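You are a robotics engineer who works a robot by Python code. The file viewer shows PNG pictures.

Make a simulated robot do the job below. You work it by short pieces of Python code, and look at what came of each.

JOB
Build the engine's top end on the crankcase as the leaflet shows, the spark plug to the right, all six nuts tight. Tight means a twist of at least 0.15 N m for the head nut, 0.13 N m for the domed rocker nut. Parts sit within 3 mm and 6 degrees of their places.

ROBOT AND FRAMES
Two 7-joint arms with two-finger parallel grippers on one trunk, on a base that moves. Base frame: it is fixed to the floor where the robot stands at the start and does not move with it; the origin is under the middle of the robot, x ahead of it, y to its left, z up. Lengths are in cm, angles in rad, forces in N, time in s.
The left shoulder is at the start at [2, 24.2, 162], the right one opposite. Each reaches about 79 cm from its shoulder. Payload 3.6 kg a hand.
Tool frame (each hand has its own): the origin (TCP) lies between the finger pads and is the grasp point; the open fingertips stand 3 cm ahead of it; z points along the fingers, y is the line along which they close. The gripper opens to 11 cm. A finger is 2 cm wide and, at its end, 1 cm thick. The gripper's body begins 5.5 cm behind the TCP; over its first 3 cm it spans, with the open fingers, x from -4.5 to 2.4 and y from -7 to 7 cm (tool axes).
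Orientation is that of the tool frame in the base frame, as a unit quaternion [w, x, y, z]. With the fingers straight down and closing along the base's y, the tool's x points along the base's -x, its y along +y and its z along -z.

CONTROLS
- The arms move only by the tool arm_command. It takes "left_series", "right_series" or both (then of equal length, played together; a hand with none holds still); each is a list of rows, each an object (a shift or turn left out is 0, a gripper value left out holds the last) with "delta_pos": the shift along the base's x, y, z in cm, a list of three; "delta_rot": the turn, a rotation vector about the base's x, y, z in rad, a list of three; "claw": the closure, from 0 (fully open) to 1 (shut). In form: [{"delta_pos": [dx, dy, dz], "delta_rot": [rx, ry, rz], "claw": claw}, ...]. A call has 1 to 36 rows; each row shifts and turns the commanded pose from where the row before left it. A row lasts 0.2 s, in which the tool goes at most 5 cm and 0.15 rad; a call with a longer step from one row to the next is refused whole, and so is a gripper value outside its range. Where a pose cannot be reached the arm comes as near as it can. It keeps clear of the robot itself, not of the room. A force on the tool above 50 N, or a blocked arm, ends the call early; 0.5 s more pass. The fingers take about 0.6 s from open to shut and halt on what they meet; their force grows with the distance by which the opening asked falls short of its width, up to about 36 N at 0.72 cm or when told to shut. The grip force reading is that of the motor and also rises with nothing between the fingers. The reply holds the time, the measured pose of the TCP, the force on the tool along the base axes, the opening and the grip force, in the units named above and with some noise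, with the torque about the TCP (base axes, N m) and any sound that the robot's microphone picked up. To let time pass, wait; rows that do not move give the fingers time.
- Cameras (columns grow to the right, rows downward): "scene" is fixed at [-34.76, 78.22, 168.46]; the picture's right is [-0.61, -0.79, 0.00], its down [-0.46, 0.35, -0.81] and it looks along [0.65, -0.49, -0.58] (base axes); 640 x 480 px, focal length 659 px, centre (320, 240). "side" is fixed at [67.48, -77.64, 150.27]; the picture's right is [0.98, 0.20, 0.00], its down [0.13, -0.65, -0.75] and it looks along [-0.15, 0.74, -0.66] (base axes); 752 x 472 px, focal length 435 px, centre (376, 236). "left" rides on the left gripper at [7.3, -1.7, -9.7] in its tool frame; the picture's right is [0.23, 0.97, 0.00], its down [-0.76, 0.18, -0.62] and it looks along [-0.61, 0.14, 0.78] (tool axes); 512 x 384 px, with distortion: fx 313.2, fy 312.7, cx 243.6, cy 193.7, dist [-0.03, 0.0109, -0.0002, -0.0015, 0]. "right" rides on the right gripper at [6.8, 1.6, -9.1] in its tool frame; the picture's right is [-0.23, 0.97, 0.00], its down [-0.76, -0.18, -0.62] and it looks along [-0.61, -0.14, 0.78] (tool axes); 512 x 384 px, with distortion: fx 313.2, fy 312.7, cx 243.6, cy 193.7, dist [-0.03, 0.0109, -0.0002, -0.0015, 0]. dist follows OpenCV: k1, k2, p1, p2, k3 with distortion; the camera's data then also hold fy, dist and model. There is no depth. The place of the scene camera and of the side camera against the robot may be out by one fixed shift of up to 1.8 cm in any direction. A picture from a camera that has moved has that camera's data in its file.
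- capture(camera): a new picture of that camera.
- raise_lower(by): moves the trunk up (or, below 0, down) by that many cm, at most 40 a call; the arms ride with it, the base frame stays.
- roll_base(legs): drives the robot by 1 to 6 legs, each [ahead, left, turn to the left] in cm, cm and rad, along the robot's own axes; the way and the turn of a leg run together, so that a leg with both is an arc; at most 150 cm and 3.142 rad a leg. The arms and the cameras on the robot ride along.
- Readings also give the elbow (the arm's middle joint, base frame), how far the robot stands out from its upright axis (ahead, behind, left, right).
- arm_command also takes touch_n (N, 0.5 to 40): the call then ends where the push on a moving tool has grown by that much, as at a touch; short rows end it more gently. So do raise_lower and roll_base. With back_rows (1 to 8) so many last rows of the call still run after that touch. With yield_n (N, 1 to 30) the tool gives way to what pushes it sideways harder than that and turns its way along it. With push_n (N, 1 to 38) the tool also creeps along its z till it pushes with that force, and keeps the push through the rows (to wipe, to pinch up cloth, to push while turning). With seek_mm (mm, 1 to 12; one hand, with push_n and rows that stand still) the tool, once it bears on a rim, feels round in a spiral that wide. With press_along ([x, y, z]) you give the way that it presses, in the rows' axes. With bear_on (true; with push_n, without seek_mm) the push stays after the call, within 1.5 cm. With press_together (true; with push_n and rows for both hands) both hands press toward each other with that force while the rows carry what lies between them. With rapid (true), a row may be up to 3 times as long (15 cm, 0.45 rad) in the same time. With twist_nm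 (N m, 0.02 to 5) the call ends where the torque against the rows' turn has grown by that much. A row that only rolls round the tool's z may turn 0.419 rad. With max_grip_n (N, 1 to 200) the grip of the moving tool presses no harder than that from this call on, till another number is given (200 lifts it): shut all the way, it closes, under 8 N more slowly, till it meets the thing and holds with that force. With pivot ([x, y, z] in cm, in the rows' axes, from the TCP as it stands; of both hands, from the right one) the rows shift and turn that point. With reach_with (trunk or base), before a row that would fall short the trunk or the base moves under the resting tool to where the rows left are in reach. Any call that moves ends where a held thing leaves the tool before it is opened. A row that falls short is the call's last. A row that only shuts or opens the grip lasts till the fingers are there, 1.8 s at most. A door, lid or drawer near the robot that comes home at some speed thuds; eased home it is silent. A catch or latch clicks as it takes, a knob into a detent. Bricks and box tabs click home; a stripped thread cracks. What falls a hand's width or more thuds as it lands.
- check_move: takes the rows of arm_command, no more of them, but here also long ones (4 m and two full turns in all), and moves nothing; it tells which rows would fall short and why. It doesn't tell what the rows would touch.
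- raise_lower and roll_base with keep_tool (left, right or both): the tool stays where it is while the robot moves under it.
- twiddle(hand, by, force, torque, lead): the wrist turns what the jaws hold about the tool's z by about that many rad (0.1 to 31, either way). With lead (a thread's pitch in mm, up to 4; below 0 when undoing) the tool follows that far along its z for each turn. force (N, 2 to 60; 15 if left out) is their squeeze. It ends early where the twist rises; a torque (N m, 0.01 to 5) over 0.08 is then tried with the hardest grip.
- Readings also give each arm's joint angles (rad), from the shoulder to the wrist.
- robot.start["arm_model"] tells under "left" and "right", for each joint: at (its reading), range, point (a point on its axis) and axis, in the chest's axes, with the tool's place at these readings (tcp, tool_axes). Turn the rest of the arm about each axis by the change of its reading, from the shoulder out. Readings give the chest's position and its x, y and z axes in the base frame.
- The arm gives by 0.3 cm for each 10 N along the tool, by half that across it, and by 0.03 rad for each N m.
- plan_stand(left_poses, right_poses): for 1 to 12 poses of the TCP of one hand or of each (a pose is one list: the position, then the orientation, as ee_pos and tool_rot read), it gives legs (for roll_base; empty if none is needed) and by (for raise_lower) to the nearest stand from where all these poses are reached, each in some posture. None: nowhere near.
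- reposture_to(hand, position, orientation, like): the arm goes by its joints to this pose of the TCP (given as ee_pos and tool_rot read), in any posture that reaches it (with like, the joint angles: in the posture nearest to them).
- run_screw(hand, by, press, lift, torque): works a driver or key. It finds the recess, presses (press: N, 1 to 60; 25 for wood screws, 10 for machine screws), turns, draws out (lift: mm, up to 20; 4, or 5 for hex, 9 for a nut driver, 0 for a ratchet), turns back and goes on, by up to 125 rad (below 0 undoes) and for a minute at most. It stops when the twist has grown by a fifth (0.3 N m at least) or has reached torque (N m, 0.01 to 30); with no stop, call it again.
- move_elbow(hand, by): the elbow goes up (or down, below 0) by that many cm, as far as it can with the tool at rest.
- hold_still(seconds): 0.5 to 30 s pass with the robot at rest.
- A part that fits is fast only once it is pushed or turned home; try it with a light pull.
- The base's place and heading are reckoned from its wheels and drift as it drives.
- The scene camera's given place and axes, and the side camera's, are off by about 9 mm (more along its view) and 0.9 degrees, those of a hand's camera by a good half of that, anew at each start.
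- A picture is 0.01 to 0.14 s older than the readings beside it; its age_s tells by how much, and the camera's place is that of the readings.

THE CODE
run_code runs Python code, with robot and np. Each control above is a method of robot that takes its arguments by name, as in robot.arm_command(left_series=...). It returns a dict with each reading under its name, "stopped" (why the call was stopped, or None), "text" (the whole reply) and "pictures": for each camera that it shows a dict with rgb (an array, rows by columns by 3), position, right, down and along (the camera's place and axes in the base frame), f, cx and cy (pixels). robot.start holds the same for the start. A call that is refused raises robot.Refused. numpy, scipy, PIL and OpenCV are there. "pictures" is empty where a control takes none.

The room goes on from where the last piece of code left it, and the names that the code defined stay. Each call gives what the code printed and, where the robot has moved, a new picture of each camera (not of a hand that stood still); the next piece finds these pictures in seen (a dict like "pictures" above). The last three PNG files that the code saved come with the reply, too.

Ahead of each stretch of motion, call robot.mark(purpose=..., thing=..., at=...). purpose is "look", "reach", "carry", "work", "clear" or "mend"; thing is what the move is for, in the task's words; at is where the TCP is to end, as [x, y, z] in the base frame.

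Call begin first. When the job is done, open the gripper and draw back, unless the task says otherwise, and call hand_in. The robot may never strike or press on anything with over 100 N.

Request:
begin()

```text
The code runs in /workdir/runs/start0.
time: 0.0
left_ee_pos: [41.05, 1.32, 118.66]
left_tool_rot: [0.0, 0.0, 1.0, 0.0]
left_force: [0.7, 0.5, 0.2]
left_moment: [-0.01, 0.0, -0.01]
left_gripper_width: 11.01
left_grasp_force: 0.0
left_joint angles: [0.452, -0.148, -0.602, 1.293, 0.901, -2.173, 1.389]
left_elbow: [17.32, 17.89, 135.4]
right_ee_pos: [31.85, -26.22, 119.38]
right_tool_rot: [0.0, 0.0, 1.0, 0.0]
right_force: [-1.2, 0.6, -0.2]
right_moment: [0.02, -0.01, 0.01]
right_gripper_width: 11.04
right_grasp_force: 0.0
right_joint angles: [0.0, 0.382, -0.229, 1.972, 1.272, -2.365, 1.248]
right_elbow: [4.66, -35.12, 132.75]
trunk travel left (down, up): [-73.3, 3.0]
robot x, y, heading: [-0.15, 0.23, -0.006]
stands out: [46.3, 27.0, 30.2, 41.9]
chest position: [0.03, 0.02, 162.03]
chest axes: [[1.0, 0.0, -0.0005], [0.0, 1.0, 0.0001], [0.0005, -0.0001, 1.0]]
at 0 s; pictures: scene, right, left, side
```

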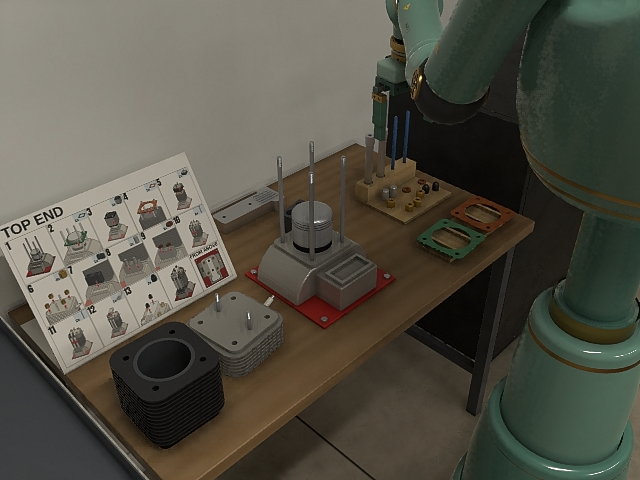

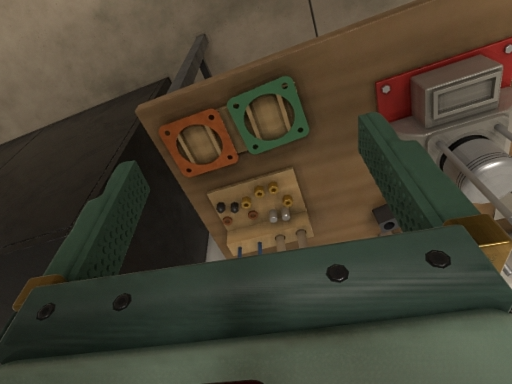

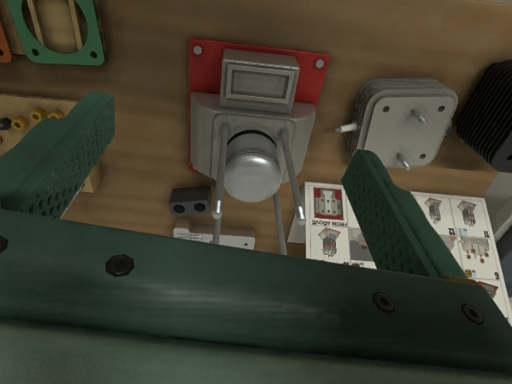

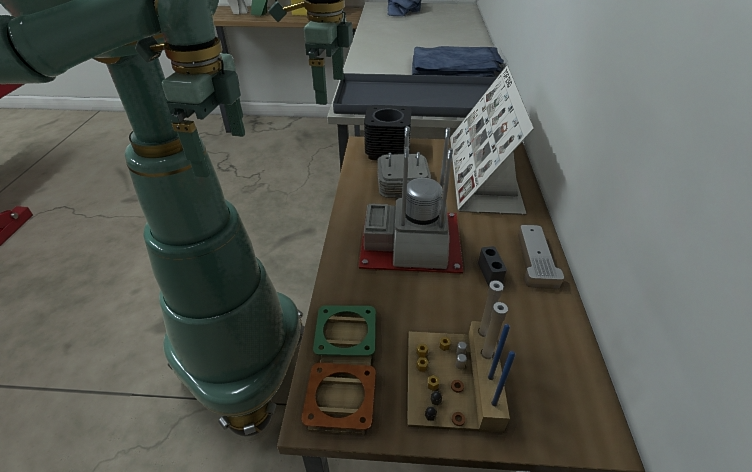

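```python
from PIL import Image
import os, cv2
print(robot.start.keys())
P=robot.start['pictures']
for k,v in P.items():
    print(k,{a:(b if a!='rgb' else b.shape) for a,b in v.items()})
def crop(p,box,s,name):
    im=Image.fromarray(p['rgb'] if isinstance(p,dict) else p).crop(box)
    im=im.resize((int(im.width*s),int(im.height*s)),Image.BICUBIC)
    im.save(name)
crop(P['scene'],(0,140,250,385),5,'a.png')
crop(P['side'],(280,270,560,450),5,'b.png')
crop(P['scene'],(200,90,540,340),4,'c.png')
print(robot.start['arm_model'])
print([m for m in dir(robot) if not m.startswith('_')])
```

```text
dict_keys(['stopped', 'text', 'time', 'left_ee_pos', 'left_tool_rot', 'left_force', 'left_moment', 'left_gripper_width', 'left_grasp_force', 'left_joint angles', 'left_elbow', 'right_ee_pos', 'right_tool_rot', 'right_force', 'right_moment', 'right_gripper_width', 'right_grasp_force', 'right_joint angles', 'right_elbow', 'trunk travel left (down, up)', 'robot x, y, heading', 'stands out', 'chest position', 'chest axes', 'pictures', 'arm_model'])
scene {'position': array([-34.76,  78.22, 168.46]), 'right': array([-0.6068, -0.7949,  0.    ]), 'down': array([-0.4606,  0.3516, -0.815 ]), 'along': array([ 0.6478, -0.4945, -0.5795]), 'f': 659.4, 'cx': 320.0, 'cy': 240.0, 'age_s': 0.037, 'rgb': (480, 640, 3)}
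right {'position': array([ 25.1 , -24.5 , 128.43]), 'right': array([2.280e-01, 9.736e-01, 6.000e-04]), 'down': array([ 0.7619, -0.1788,  0.6226]), 'along': array([ 0.6063, -0.1415, -0.7826]), 'f': 313.2, 'cx': 243.6, 'cy': 193.7, 'fy': 312.7, 'dist': array([-0.03  ,  0.0109, -0.0002, -0.0015,  0.    ]), 'model': 'radial', 'age_s': 0.051, 'rgb': (384, 512, 3)}
left {'position': array([ 33.9 ,  -0.48, 128.28]), 'right': array([-0.2271,  0.9738,  0.0012]), 'down': array([0.7623, 0.1771, 0.6226]), 'along': array([ 0.6061,  0.1423, -0.7826]), 'f': 313.2, 'cx': 243.6, 'cy': 193.7, 'fy': 312.7, 'dist': array([-0.03  ,  0.0109, -0.0002, -0.0015,  0.    ]), 'model': 'radial', 'age_s': 0.04, 'rgb': (384, 512, 3)}
side {'position': array([ 67.48, -77.64, 150.27]), 'right': array([0.9797, 0.2004, 0.    ]), 'down': array([ 0.1325, -0.6477, -0.7503]), 'along': array([-0.1504,  0.7351, -0.6611]), 'f': 435.1, 'cx': 376.0, 'cy': 236.0, 'age_s': 0.048, 'rgb': (472, 752, 3)}
{'left': {'at': [0.45204, -0.1487, -0.60196, 1.29329, 0.90059, -2.17363, 1.38946], 'range': [[-1.15192, 2.96706], [-0.40143, 2.56563], [-2.56563, 2.56563], [0.03491, 2.51327], [-2.86234, 2.86234], [-2.86234, 2.86234], [-3.00197, 3.00197]], 'point': [[1.95, 17.39, 0.02], [1.95, 24.19, 0.02], [6.0, 22.8, -8.3], [17.49, 17.93, -26.46], [25.48, 12.63, -27.69], [41.07, 1.29, -24.25], [41.07, 1.29, -29.75]], 'axis': [[0.0, -1.0, 0.0001], [0.8994, 0.0001, 0.4371], [-0.4322, 0.1482, 0.8895], [-0.5627, -0.8152, -0.1376], [-0.7961, 0.5791, -0.1753], [-0.8519, -0.1562, 0.4998], [-0.0004, 0.0001, 1.0]], 'slides': [False, False, False, False, False, False, False], 'tcp': [41.08, 1.28, -43.25], 'tool_axes': [[-1.0, -0.0001, -0.0004], [-0.0001, 1.0, -0.0001], [0.0004, -0.0001, -1.0]]}, 'right': {'at': [-0.0007, 0.3817, -0.22934, 1.97257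, 1.27322, -2.3651, 1.24791], 'range': [[-1.15192, 2.96706], [-0.40143, 2.56563], [-2.56563, 2.56563], [0.03491, 2.51327], [-2.86234, 2.86234], [-2.86234, 2.86234], [-3.00197, 3.00197]], 'point': [[1.95, -17.35, 0.03], [1.95, -24.15, 0.03], [1.95, -27.64, -8.66], [4.78, -35.16, -29.17], [14.15, -32.79, -29.14], [31.71, -26.13, -23.56], [31.71, -26.13, -29.06]], 'axis': [[0.0, -1.0, 0.0001], [-1.0, 0.0, 0.0003], [-0.0003, -0.3726, -0.928], [0.2275, -0.9037, 0.3628], [0.8964, 0.3399, 0.2846], [0.8211, -0.275, -0.5001], [0.0, -0.0002, -1.0]], 'slides': [False, False, False, False, False, False, False], 'tcp': [31.71, -26.14, -42.56], 'tool_axes': [[-1.0, 0.0001, 0.0], [0.0001, 1.0, -0.0002], [0.0, -0.0002, -1.0]]}}
['Refused', 'start']
at 0 s; pictures: a.png, b.png, c.png
```

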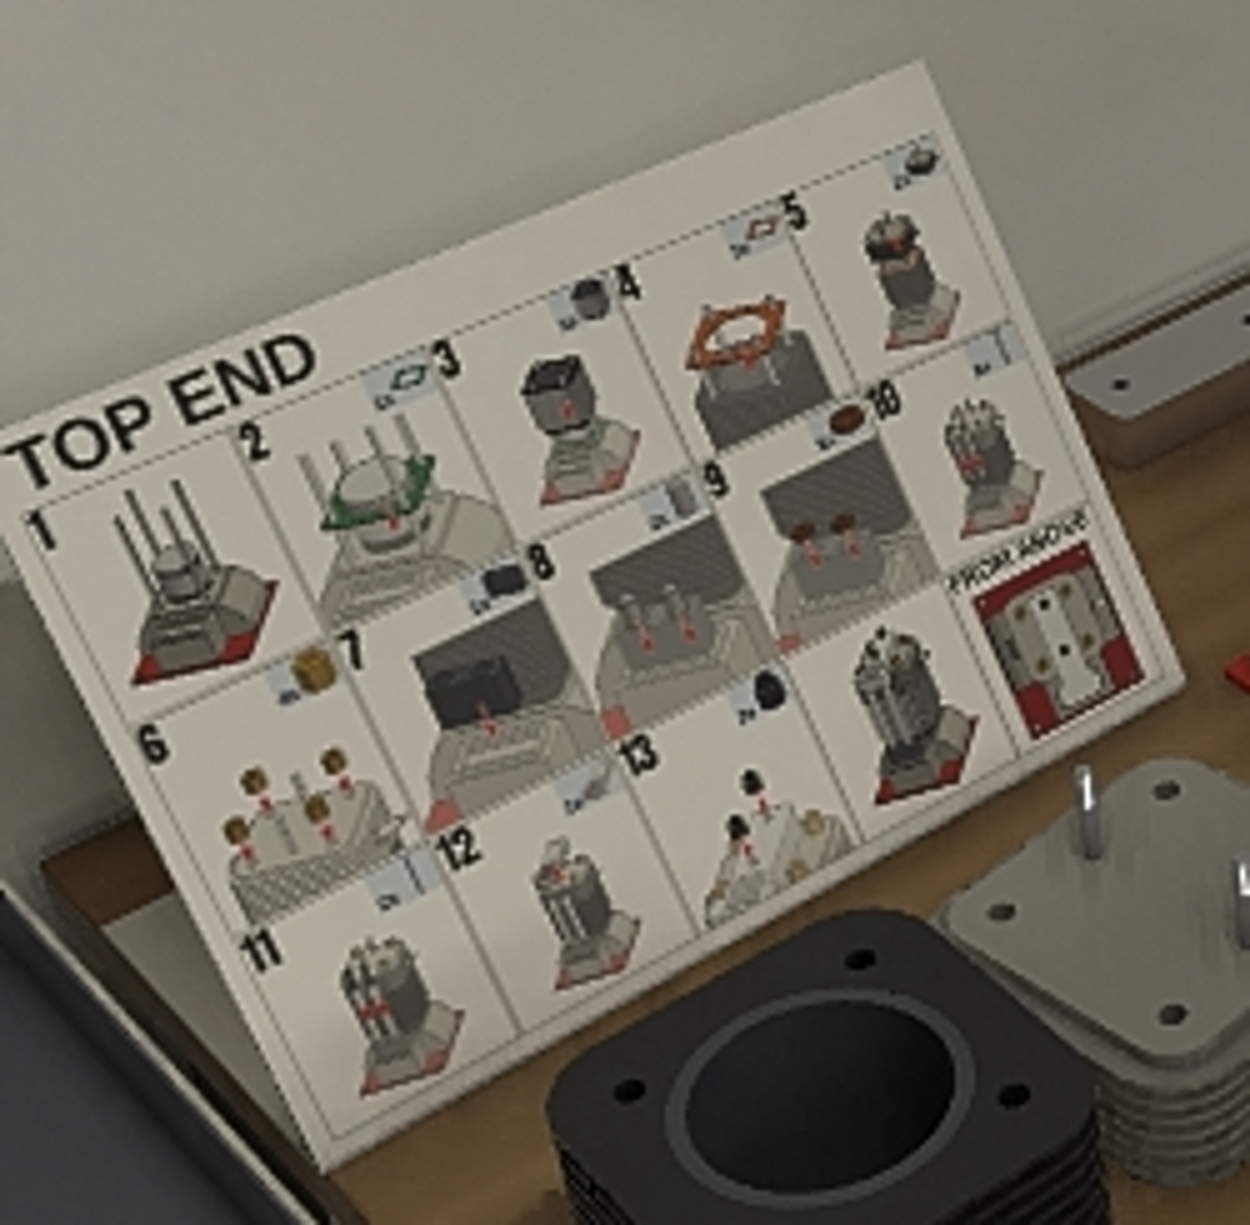

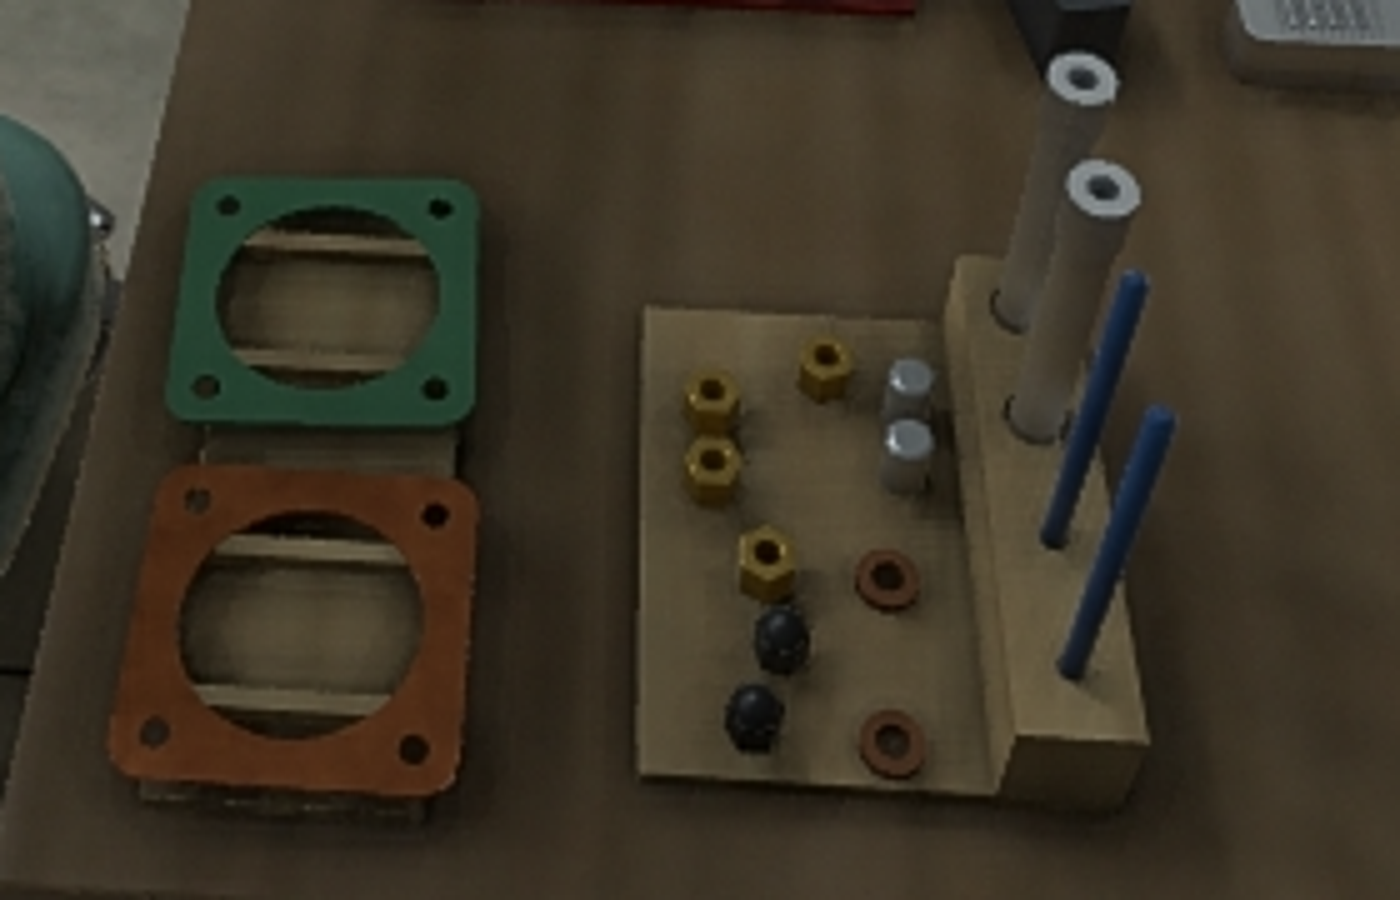

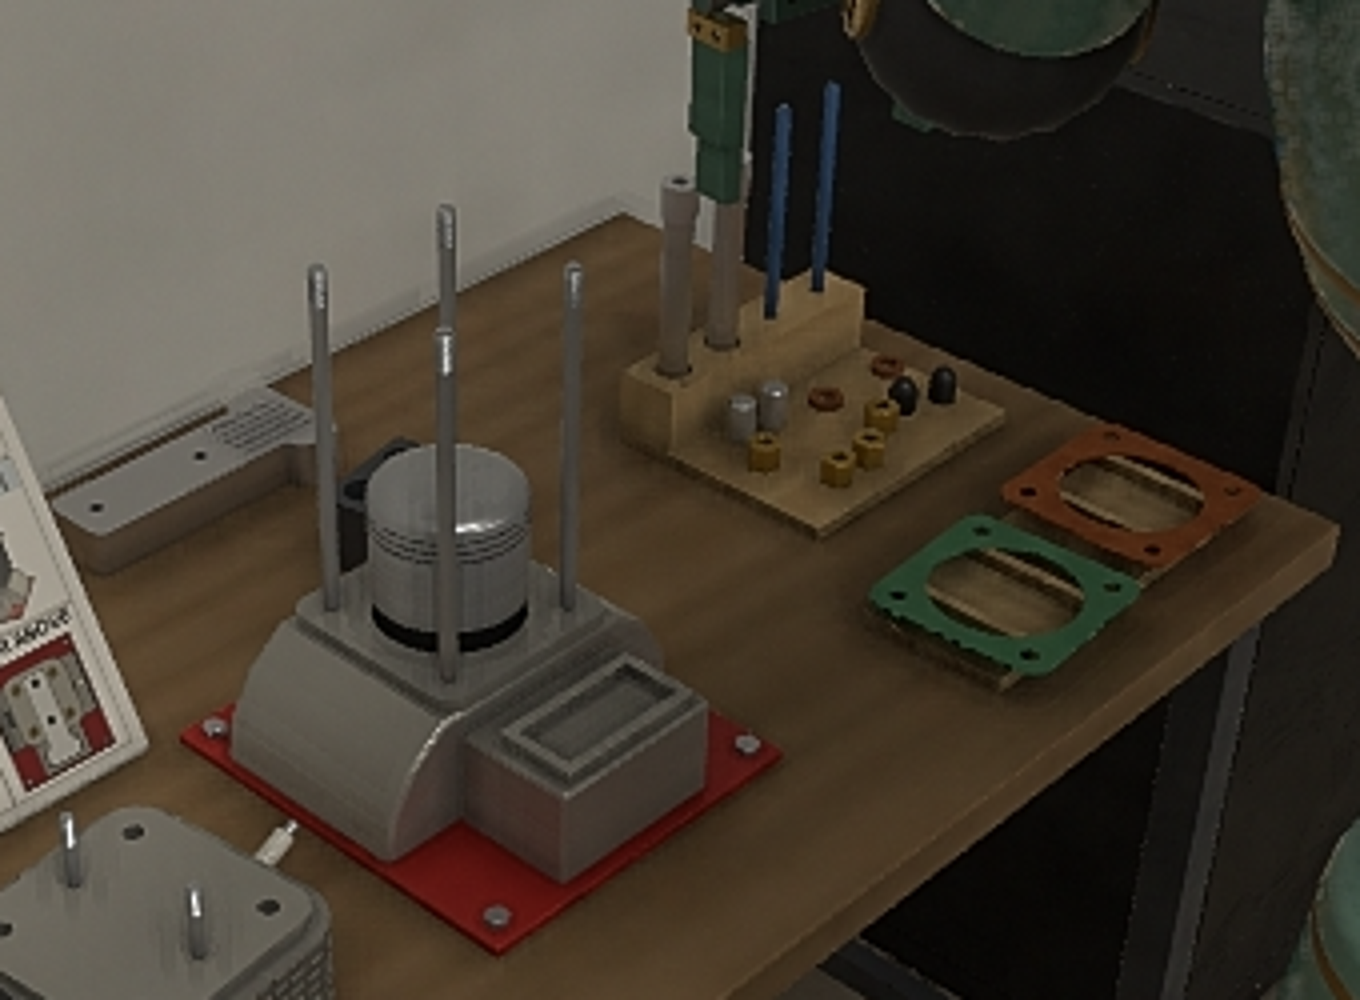

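```python
def avg(cam,n=8):
    ps=[robot.capture(camera=cam)['pictures'][cam] for i in range(n)]
    p=dict(ps[-1]); p['rgb']=np.clip(np.mean([q['rgb'].astype(float) for q in ps],0)+.5,0,255).astype(np.uint8)
    for k in ['position','right','down','along']:
        p[k]=np.mean([q[k] for q in ps],0)
    return p
A0={c:avg(c) for c in ['scene','side','left','right']}
def crop(p,box,s,name,gain=1.0,gamma=1.0,grid=0):
    a=p['rgb'] if isinstance(p,dict) else p
    a=np.clip(255*(a/255.*gain)**gamma,0,255).astype(np.uint8)
    im=Image.fromarray(a).crop(box)
    im=im.resize((int(im.width*s),int(im.height*s)),Image.LANCZOS)
    if grid:
        from PIL import ImageDraw
        d=ImageDraw.Draw(im)
        for x in range((box[0]//grid+1)*grid,box[2],grid):
            X=(x+.5-box[0])*s; d.line([(X,0),(X,8)],fill=(255,255,0)); d.text((X+2,8),str(x),fill=(255,255,0))
        for y in range((box[1]//grid+1)*grid,box[3],grid):
            Y=(y+.5-box[1])*s; d.line([(0,Y),(8,Y)],fill=(255,255,0)); d.text((10,Y-5),str(y),fill=(255,255,0))
    if name: im.save(name)
    return im
# rectify leaflet
src=np.float32([[-8,228],[184,152],[237,277],[64,374]])
W,H=1500,1060
M=cv2.getPerspectiveTransform(src,np.float32([[0,0],[W,0],[W,H],[0,H]]))
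im=cv2.warpPerspective(A0['scene']['rgb'],M,(W,H),flags=cv2.INTER_LANCZOS4)
Image.fromarray(np.clip(im*1.4,0,255).astype(np.uint8)).save('a.png')
crop(A0['left'],(150,20,512,300),4,'b.png',gain=1.3,grid=20)
crop(A0['side'],(340,60,580,300),5,'c.png',gain=1.4,grid=20)
```

```text
at 0 s; pictures: a.png, b.png, c.png
```

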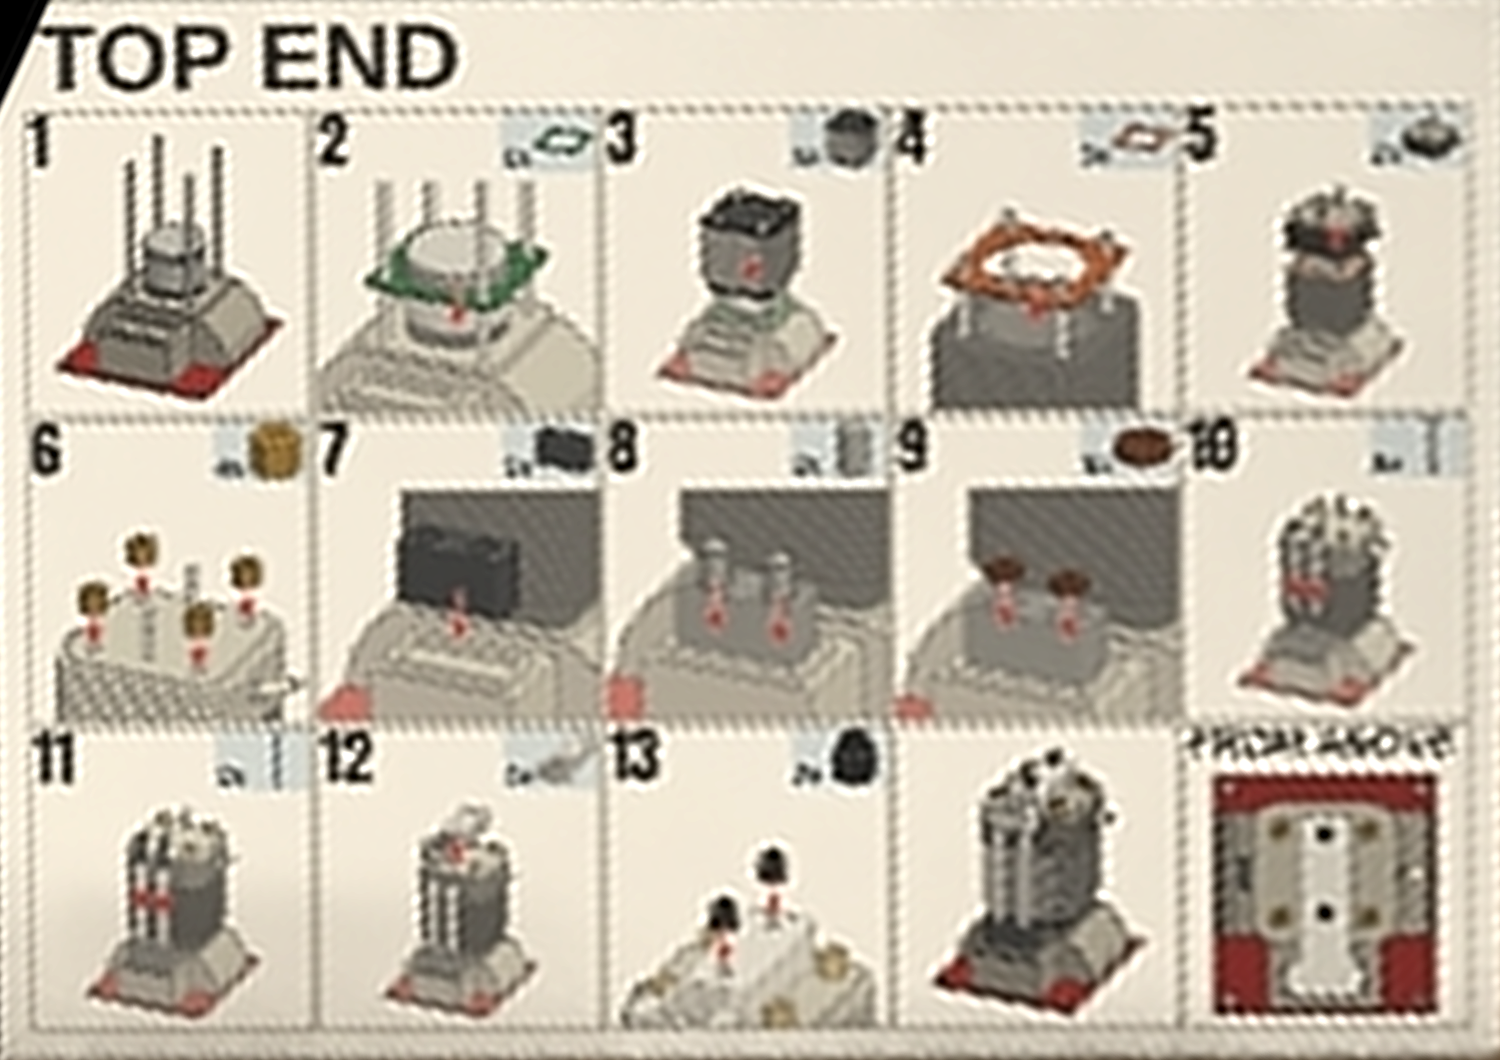

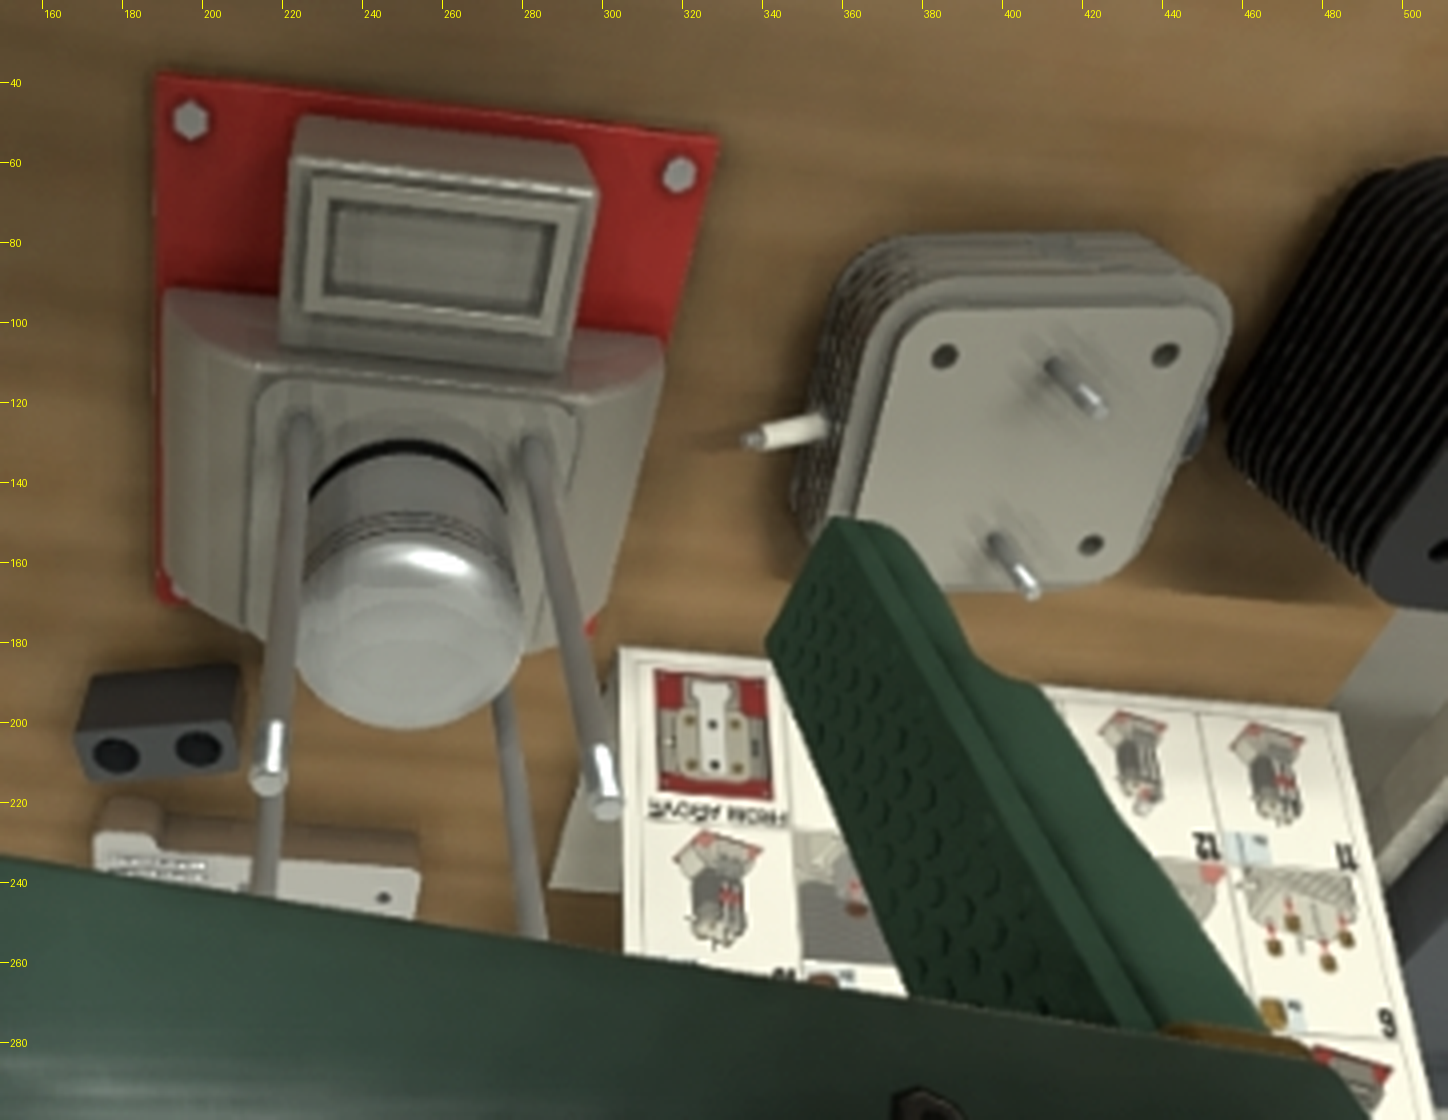

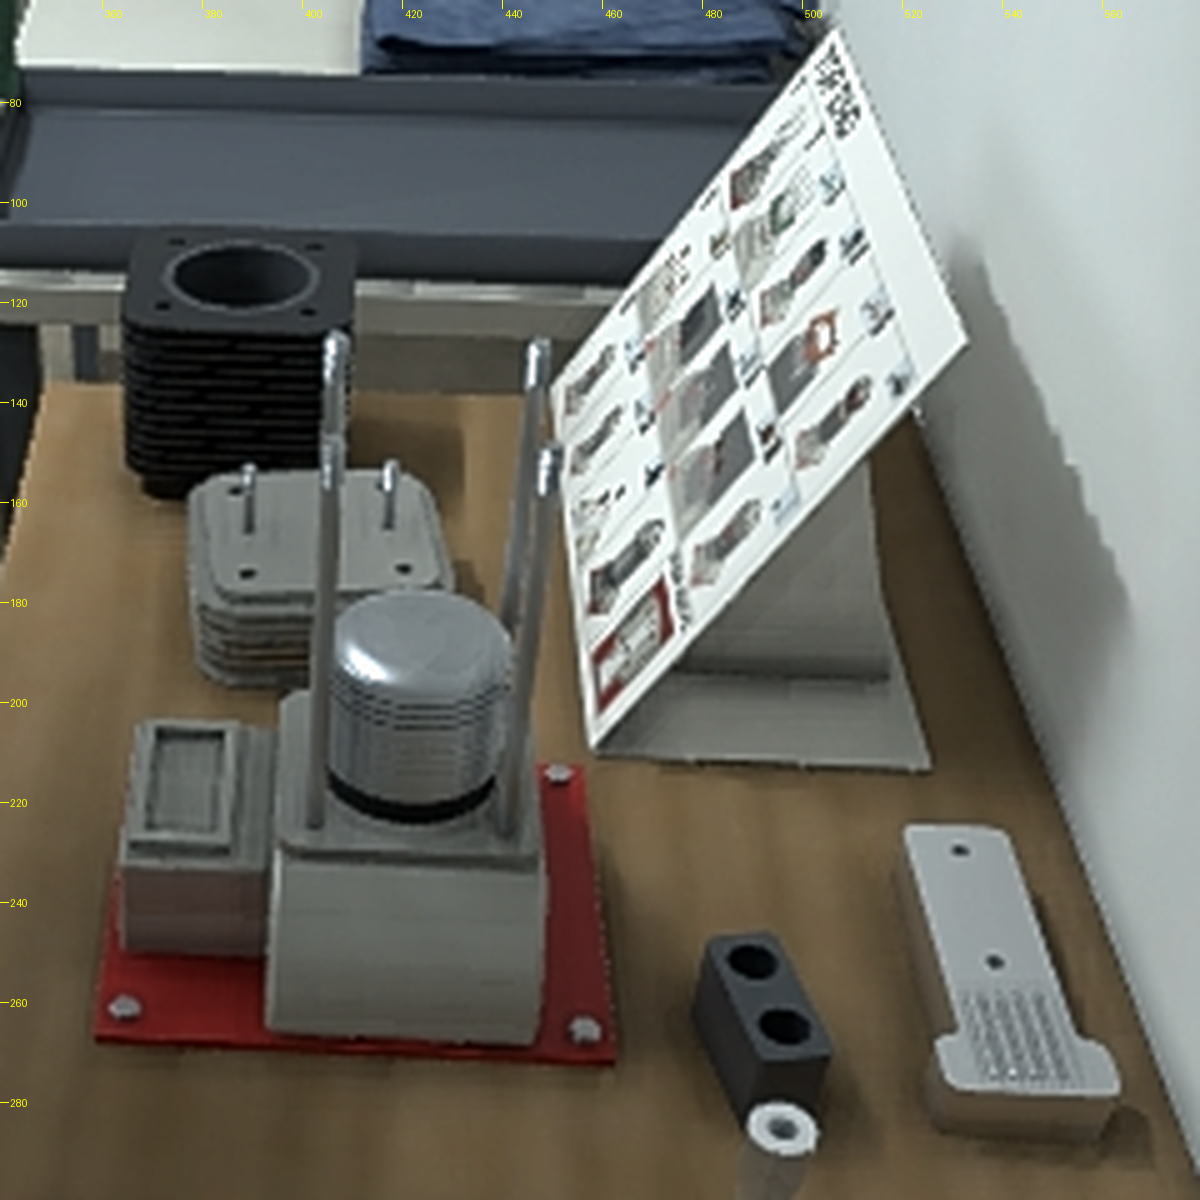

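```python
crop(A0['right'],(140,60,340,270),6.5,'a.png',gain=1.4,grid=10)
crop(A0['right'],(350,30,512,250),6,'b.png',gain=1.4,grid=10)
crop(A0['left'],(0,0,200,200),6,'c.png',gain=1.4,grid=10)
```

```text
at 0 s; pictures: a.png, b.png, c.png
```

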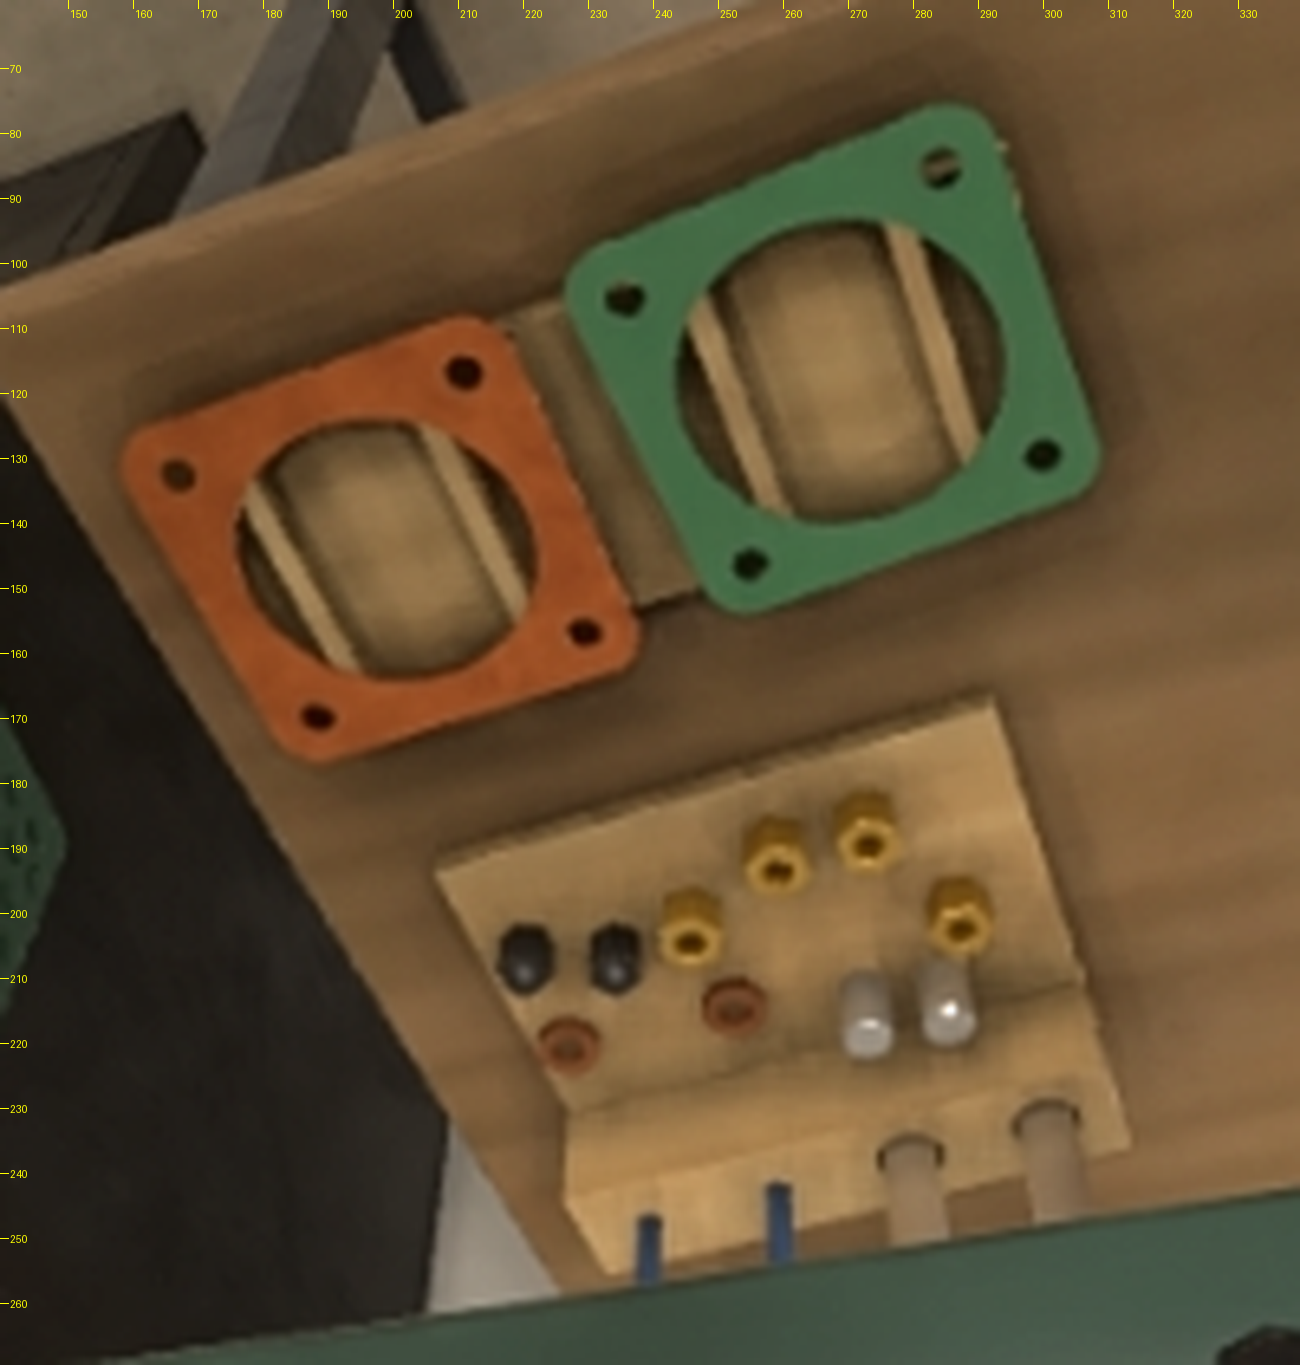

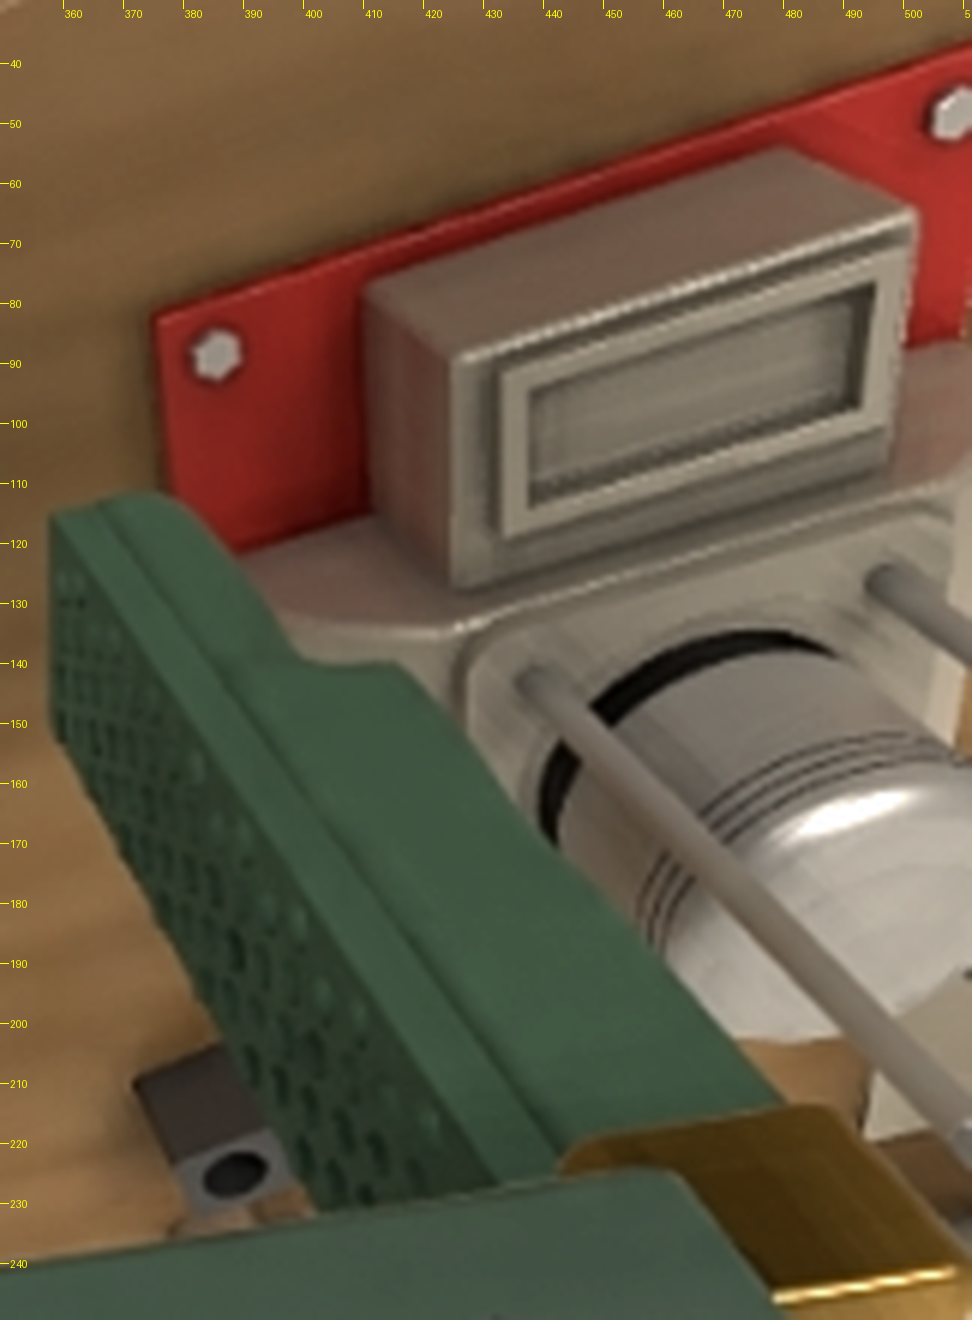

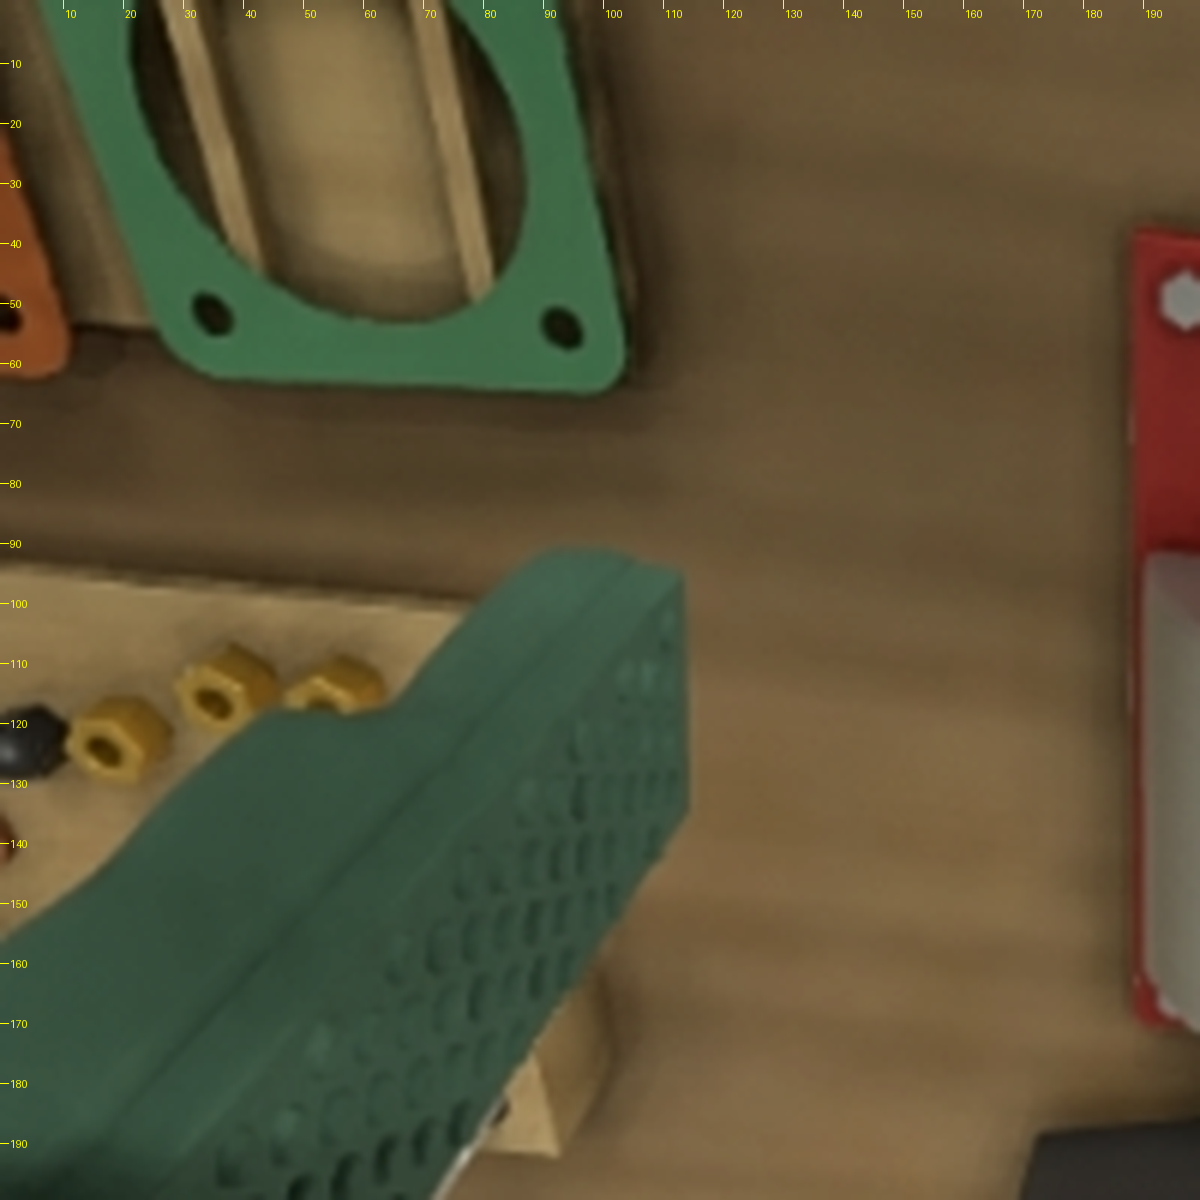

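```python
crop(A0['scene'],(230,130,410,340),6.5,'a.png',gain=1.5,grid=10)
crop(A0['scene'],(340,100,540,280),7,'b.png',gain=1.5,grid=10)
crop(A0['scene'],(95,275,295,460),7,'c.png',gain=1.6,gamma=0.8,grid=10)
```

```text
at 0 s; pictures: a.png, b.png, c.png
```

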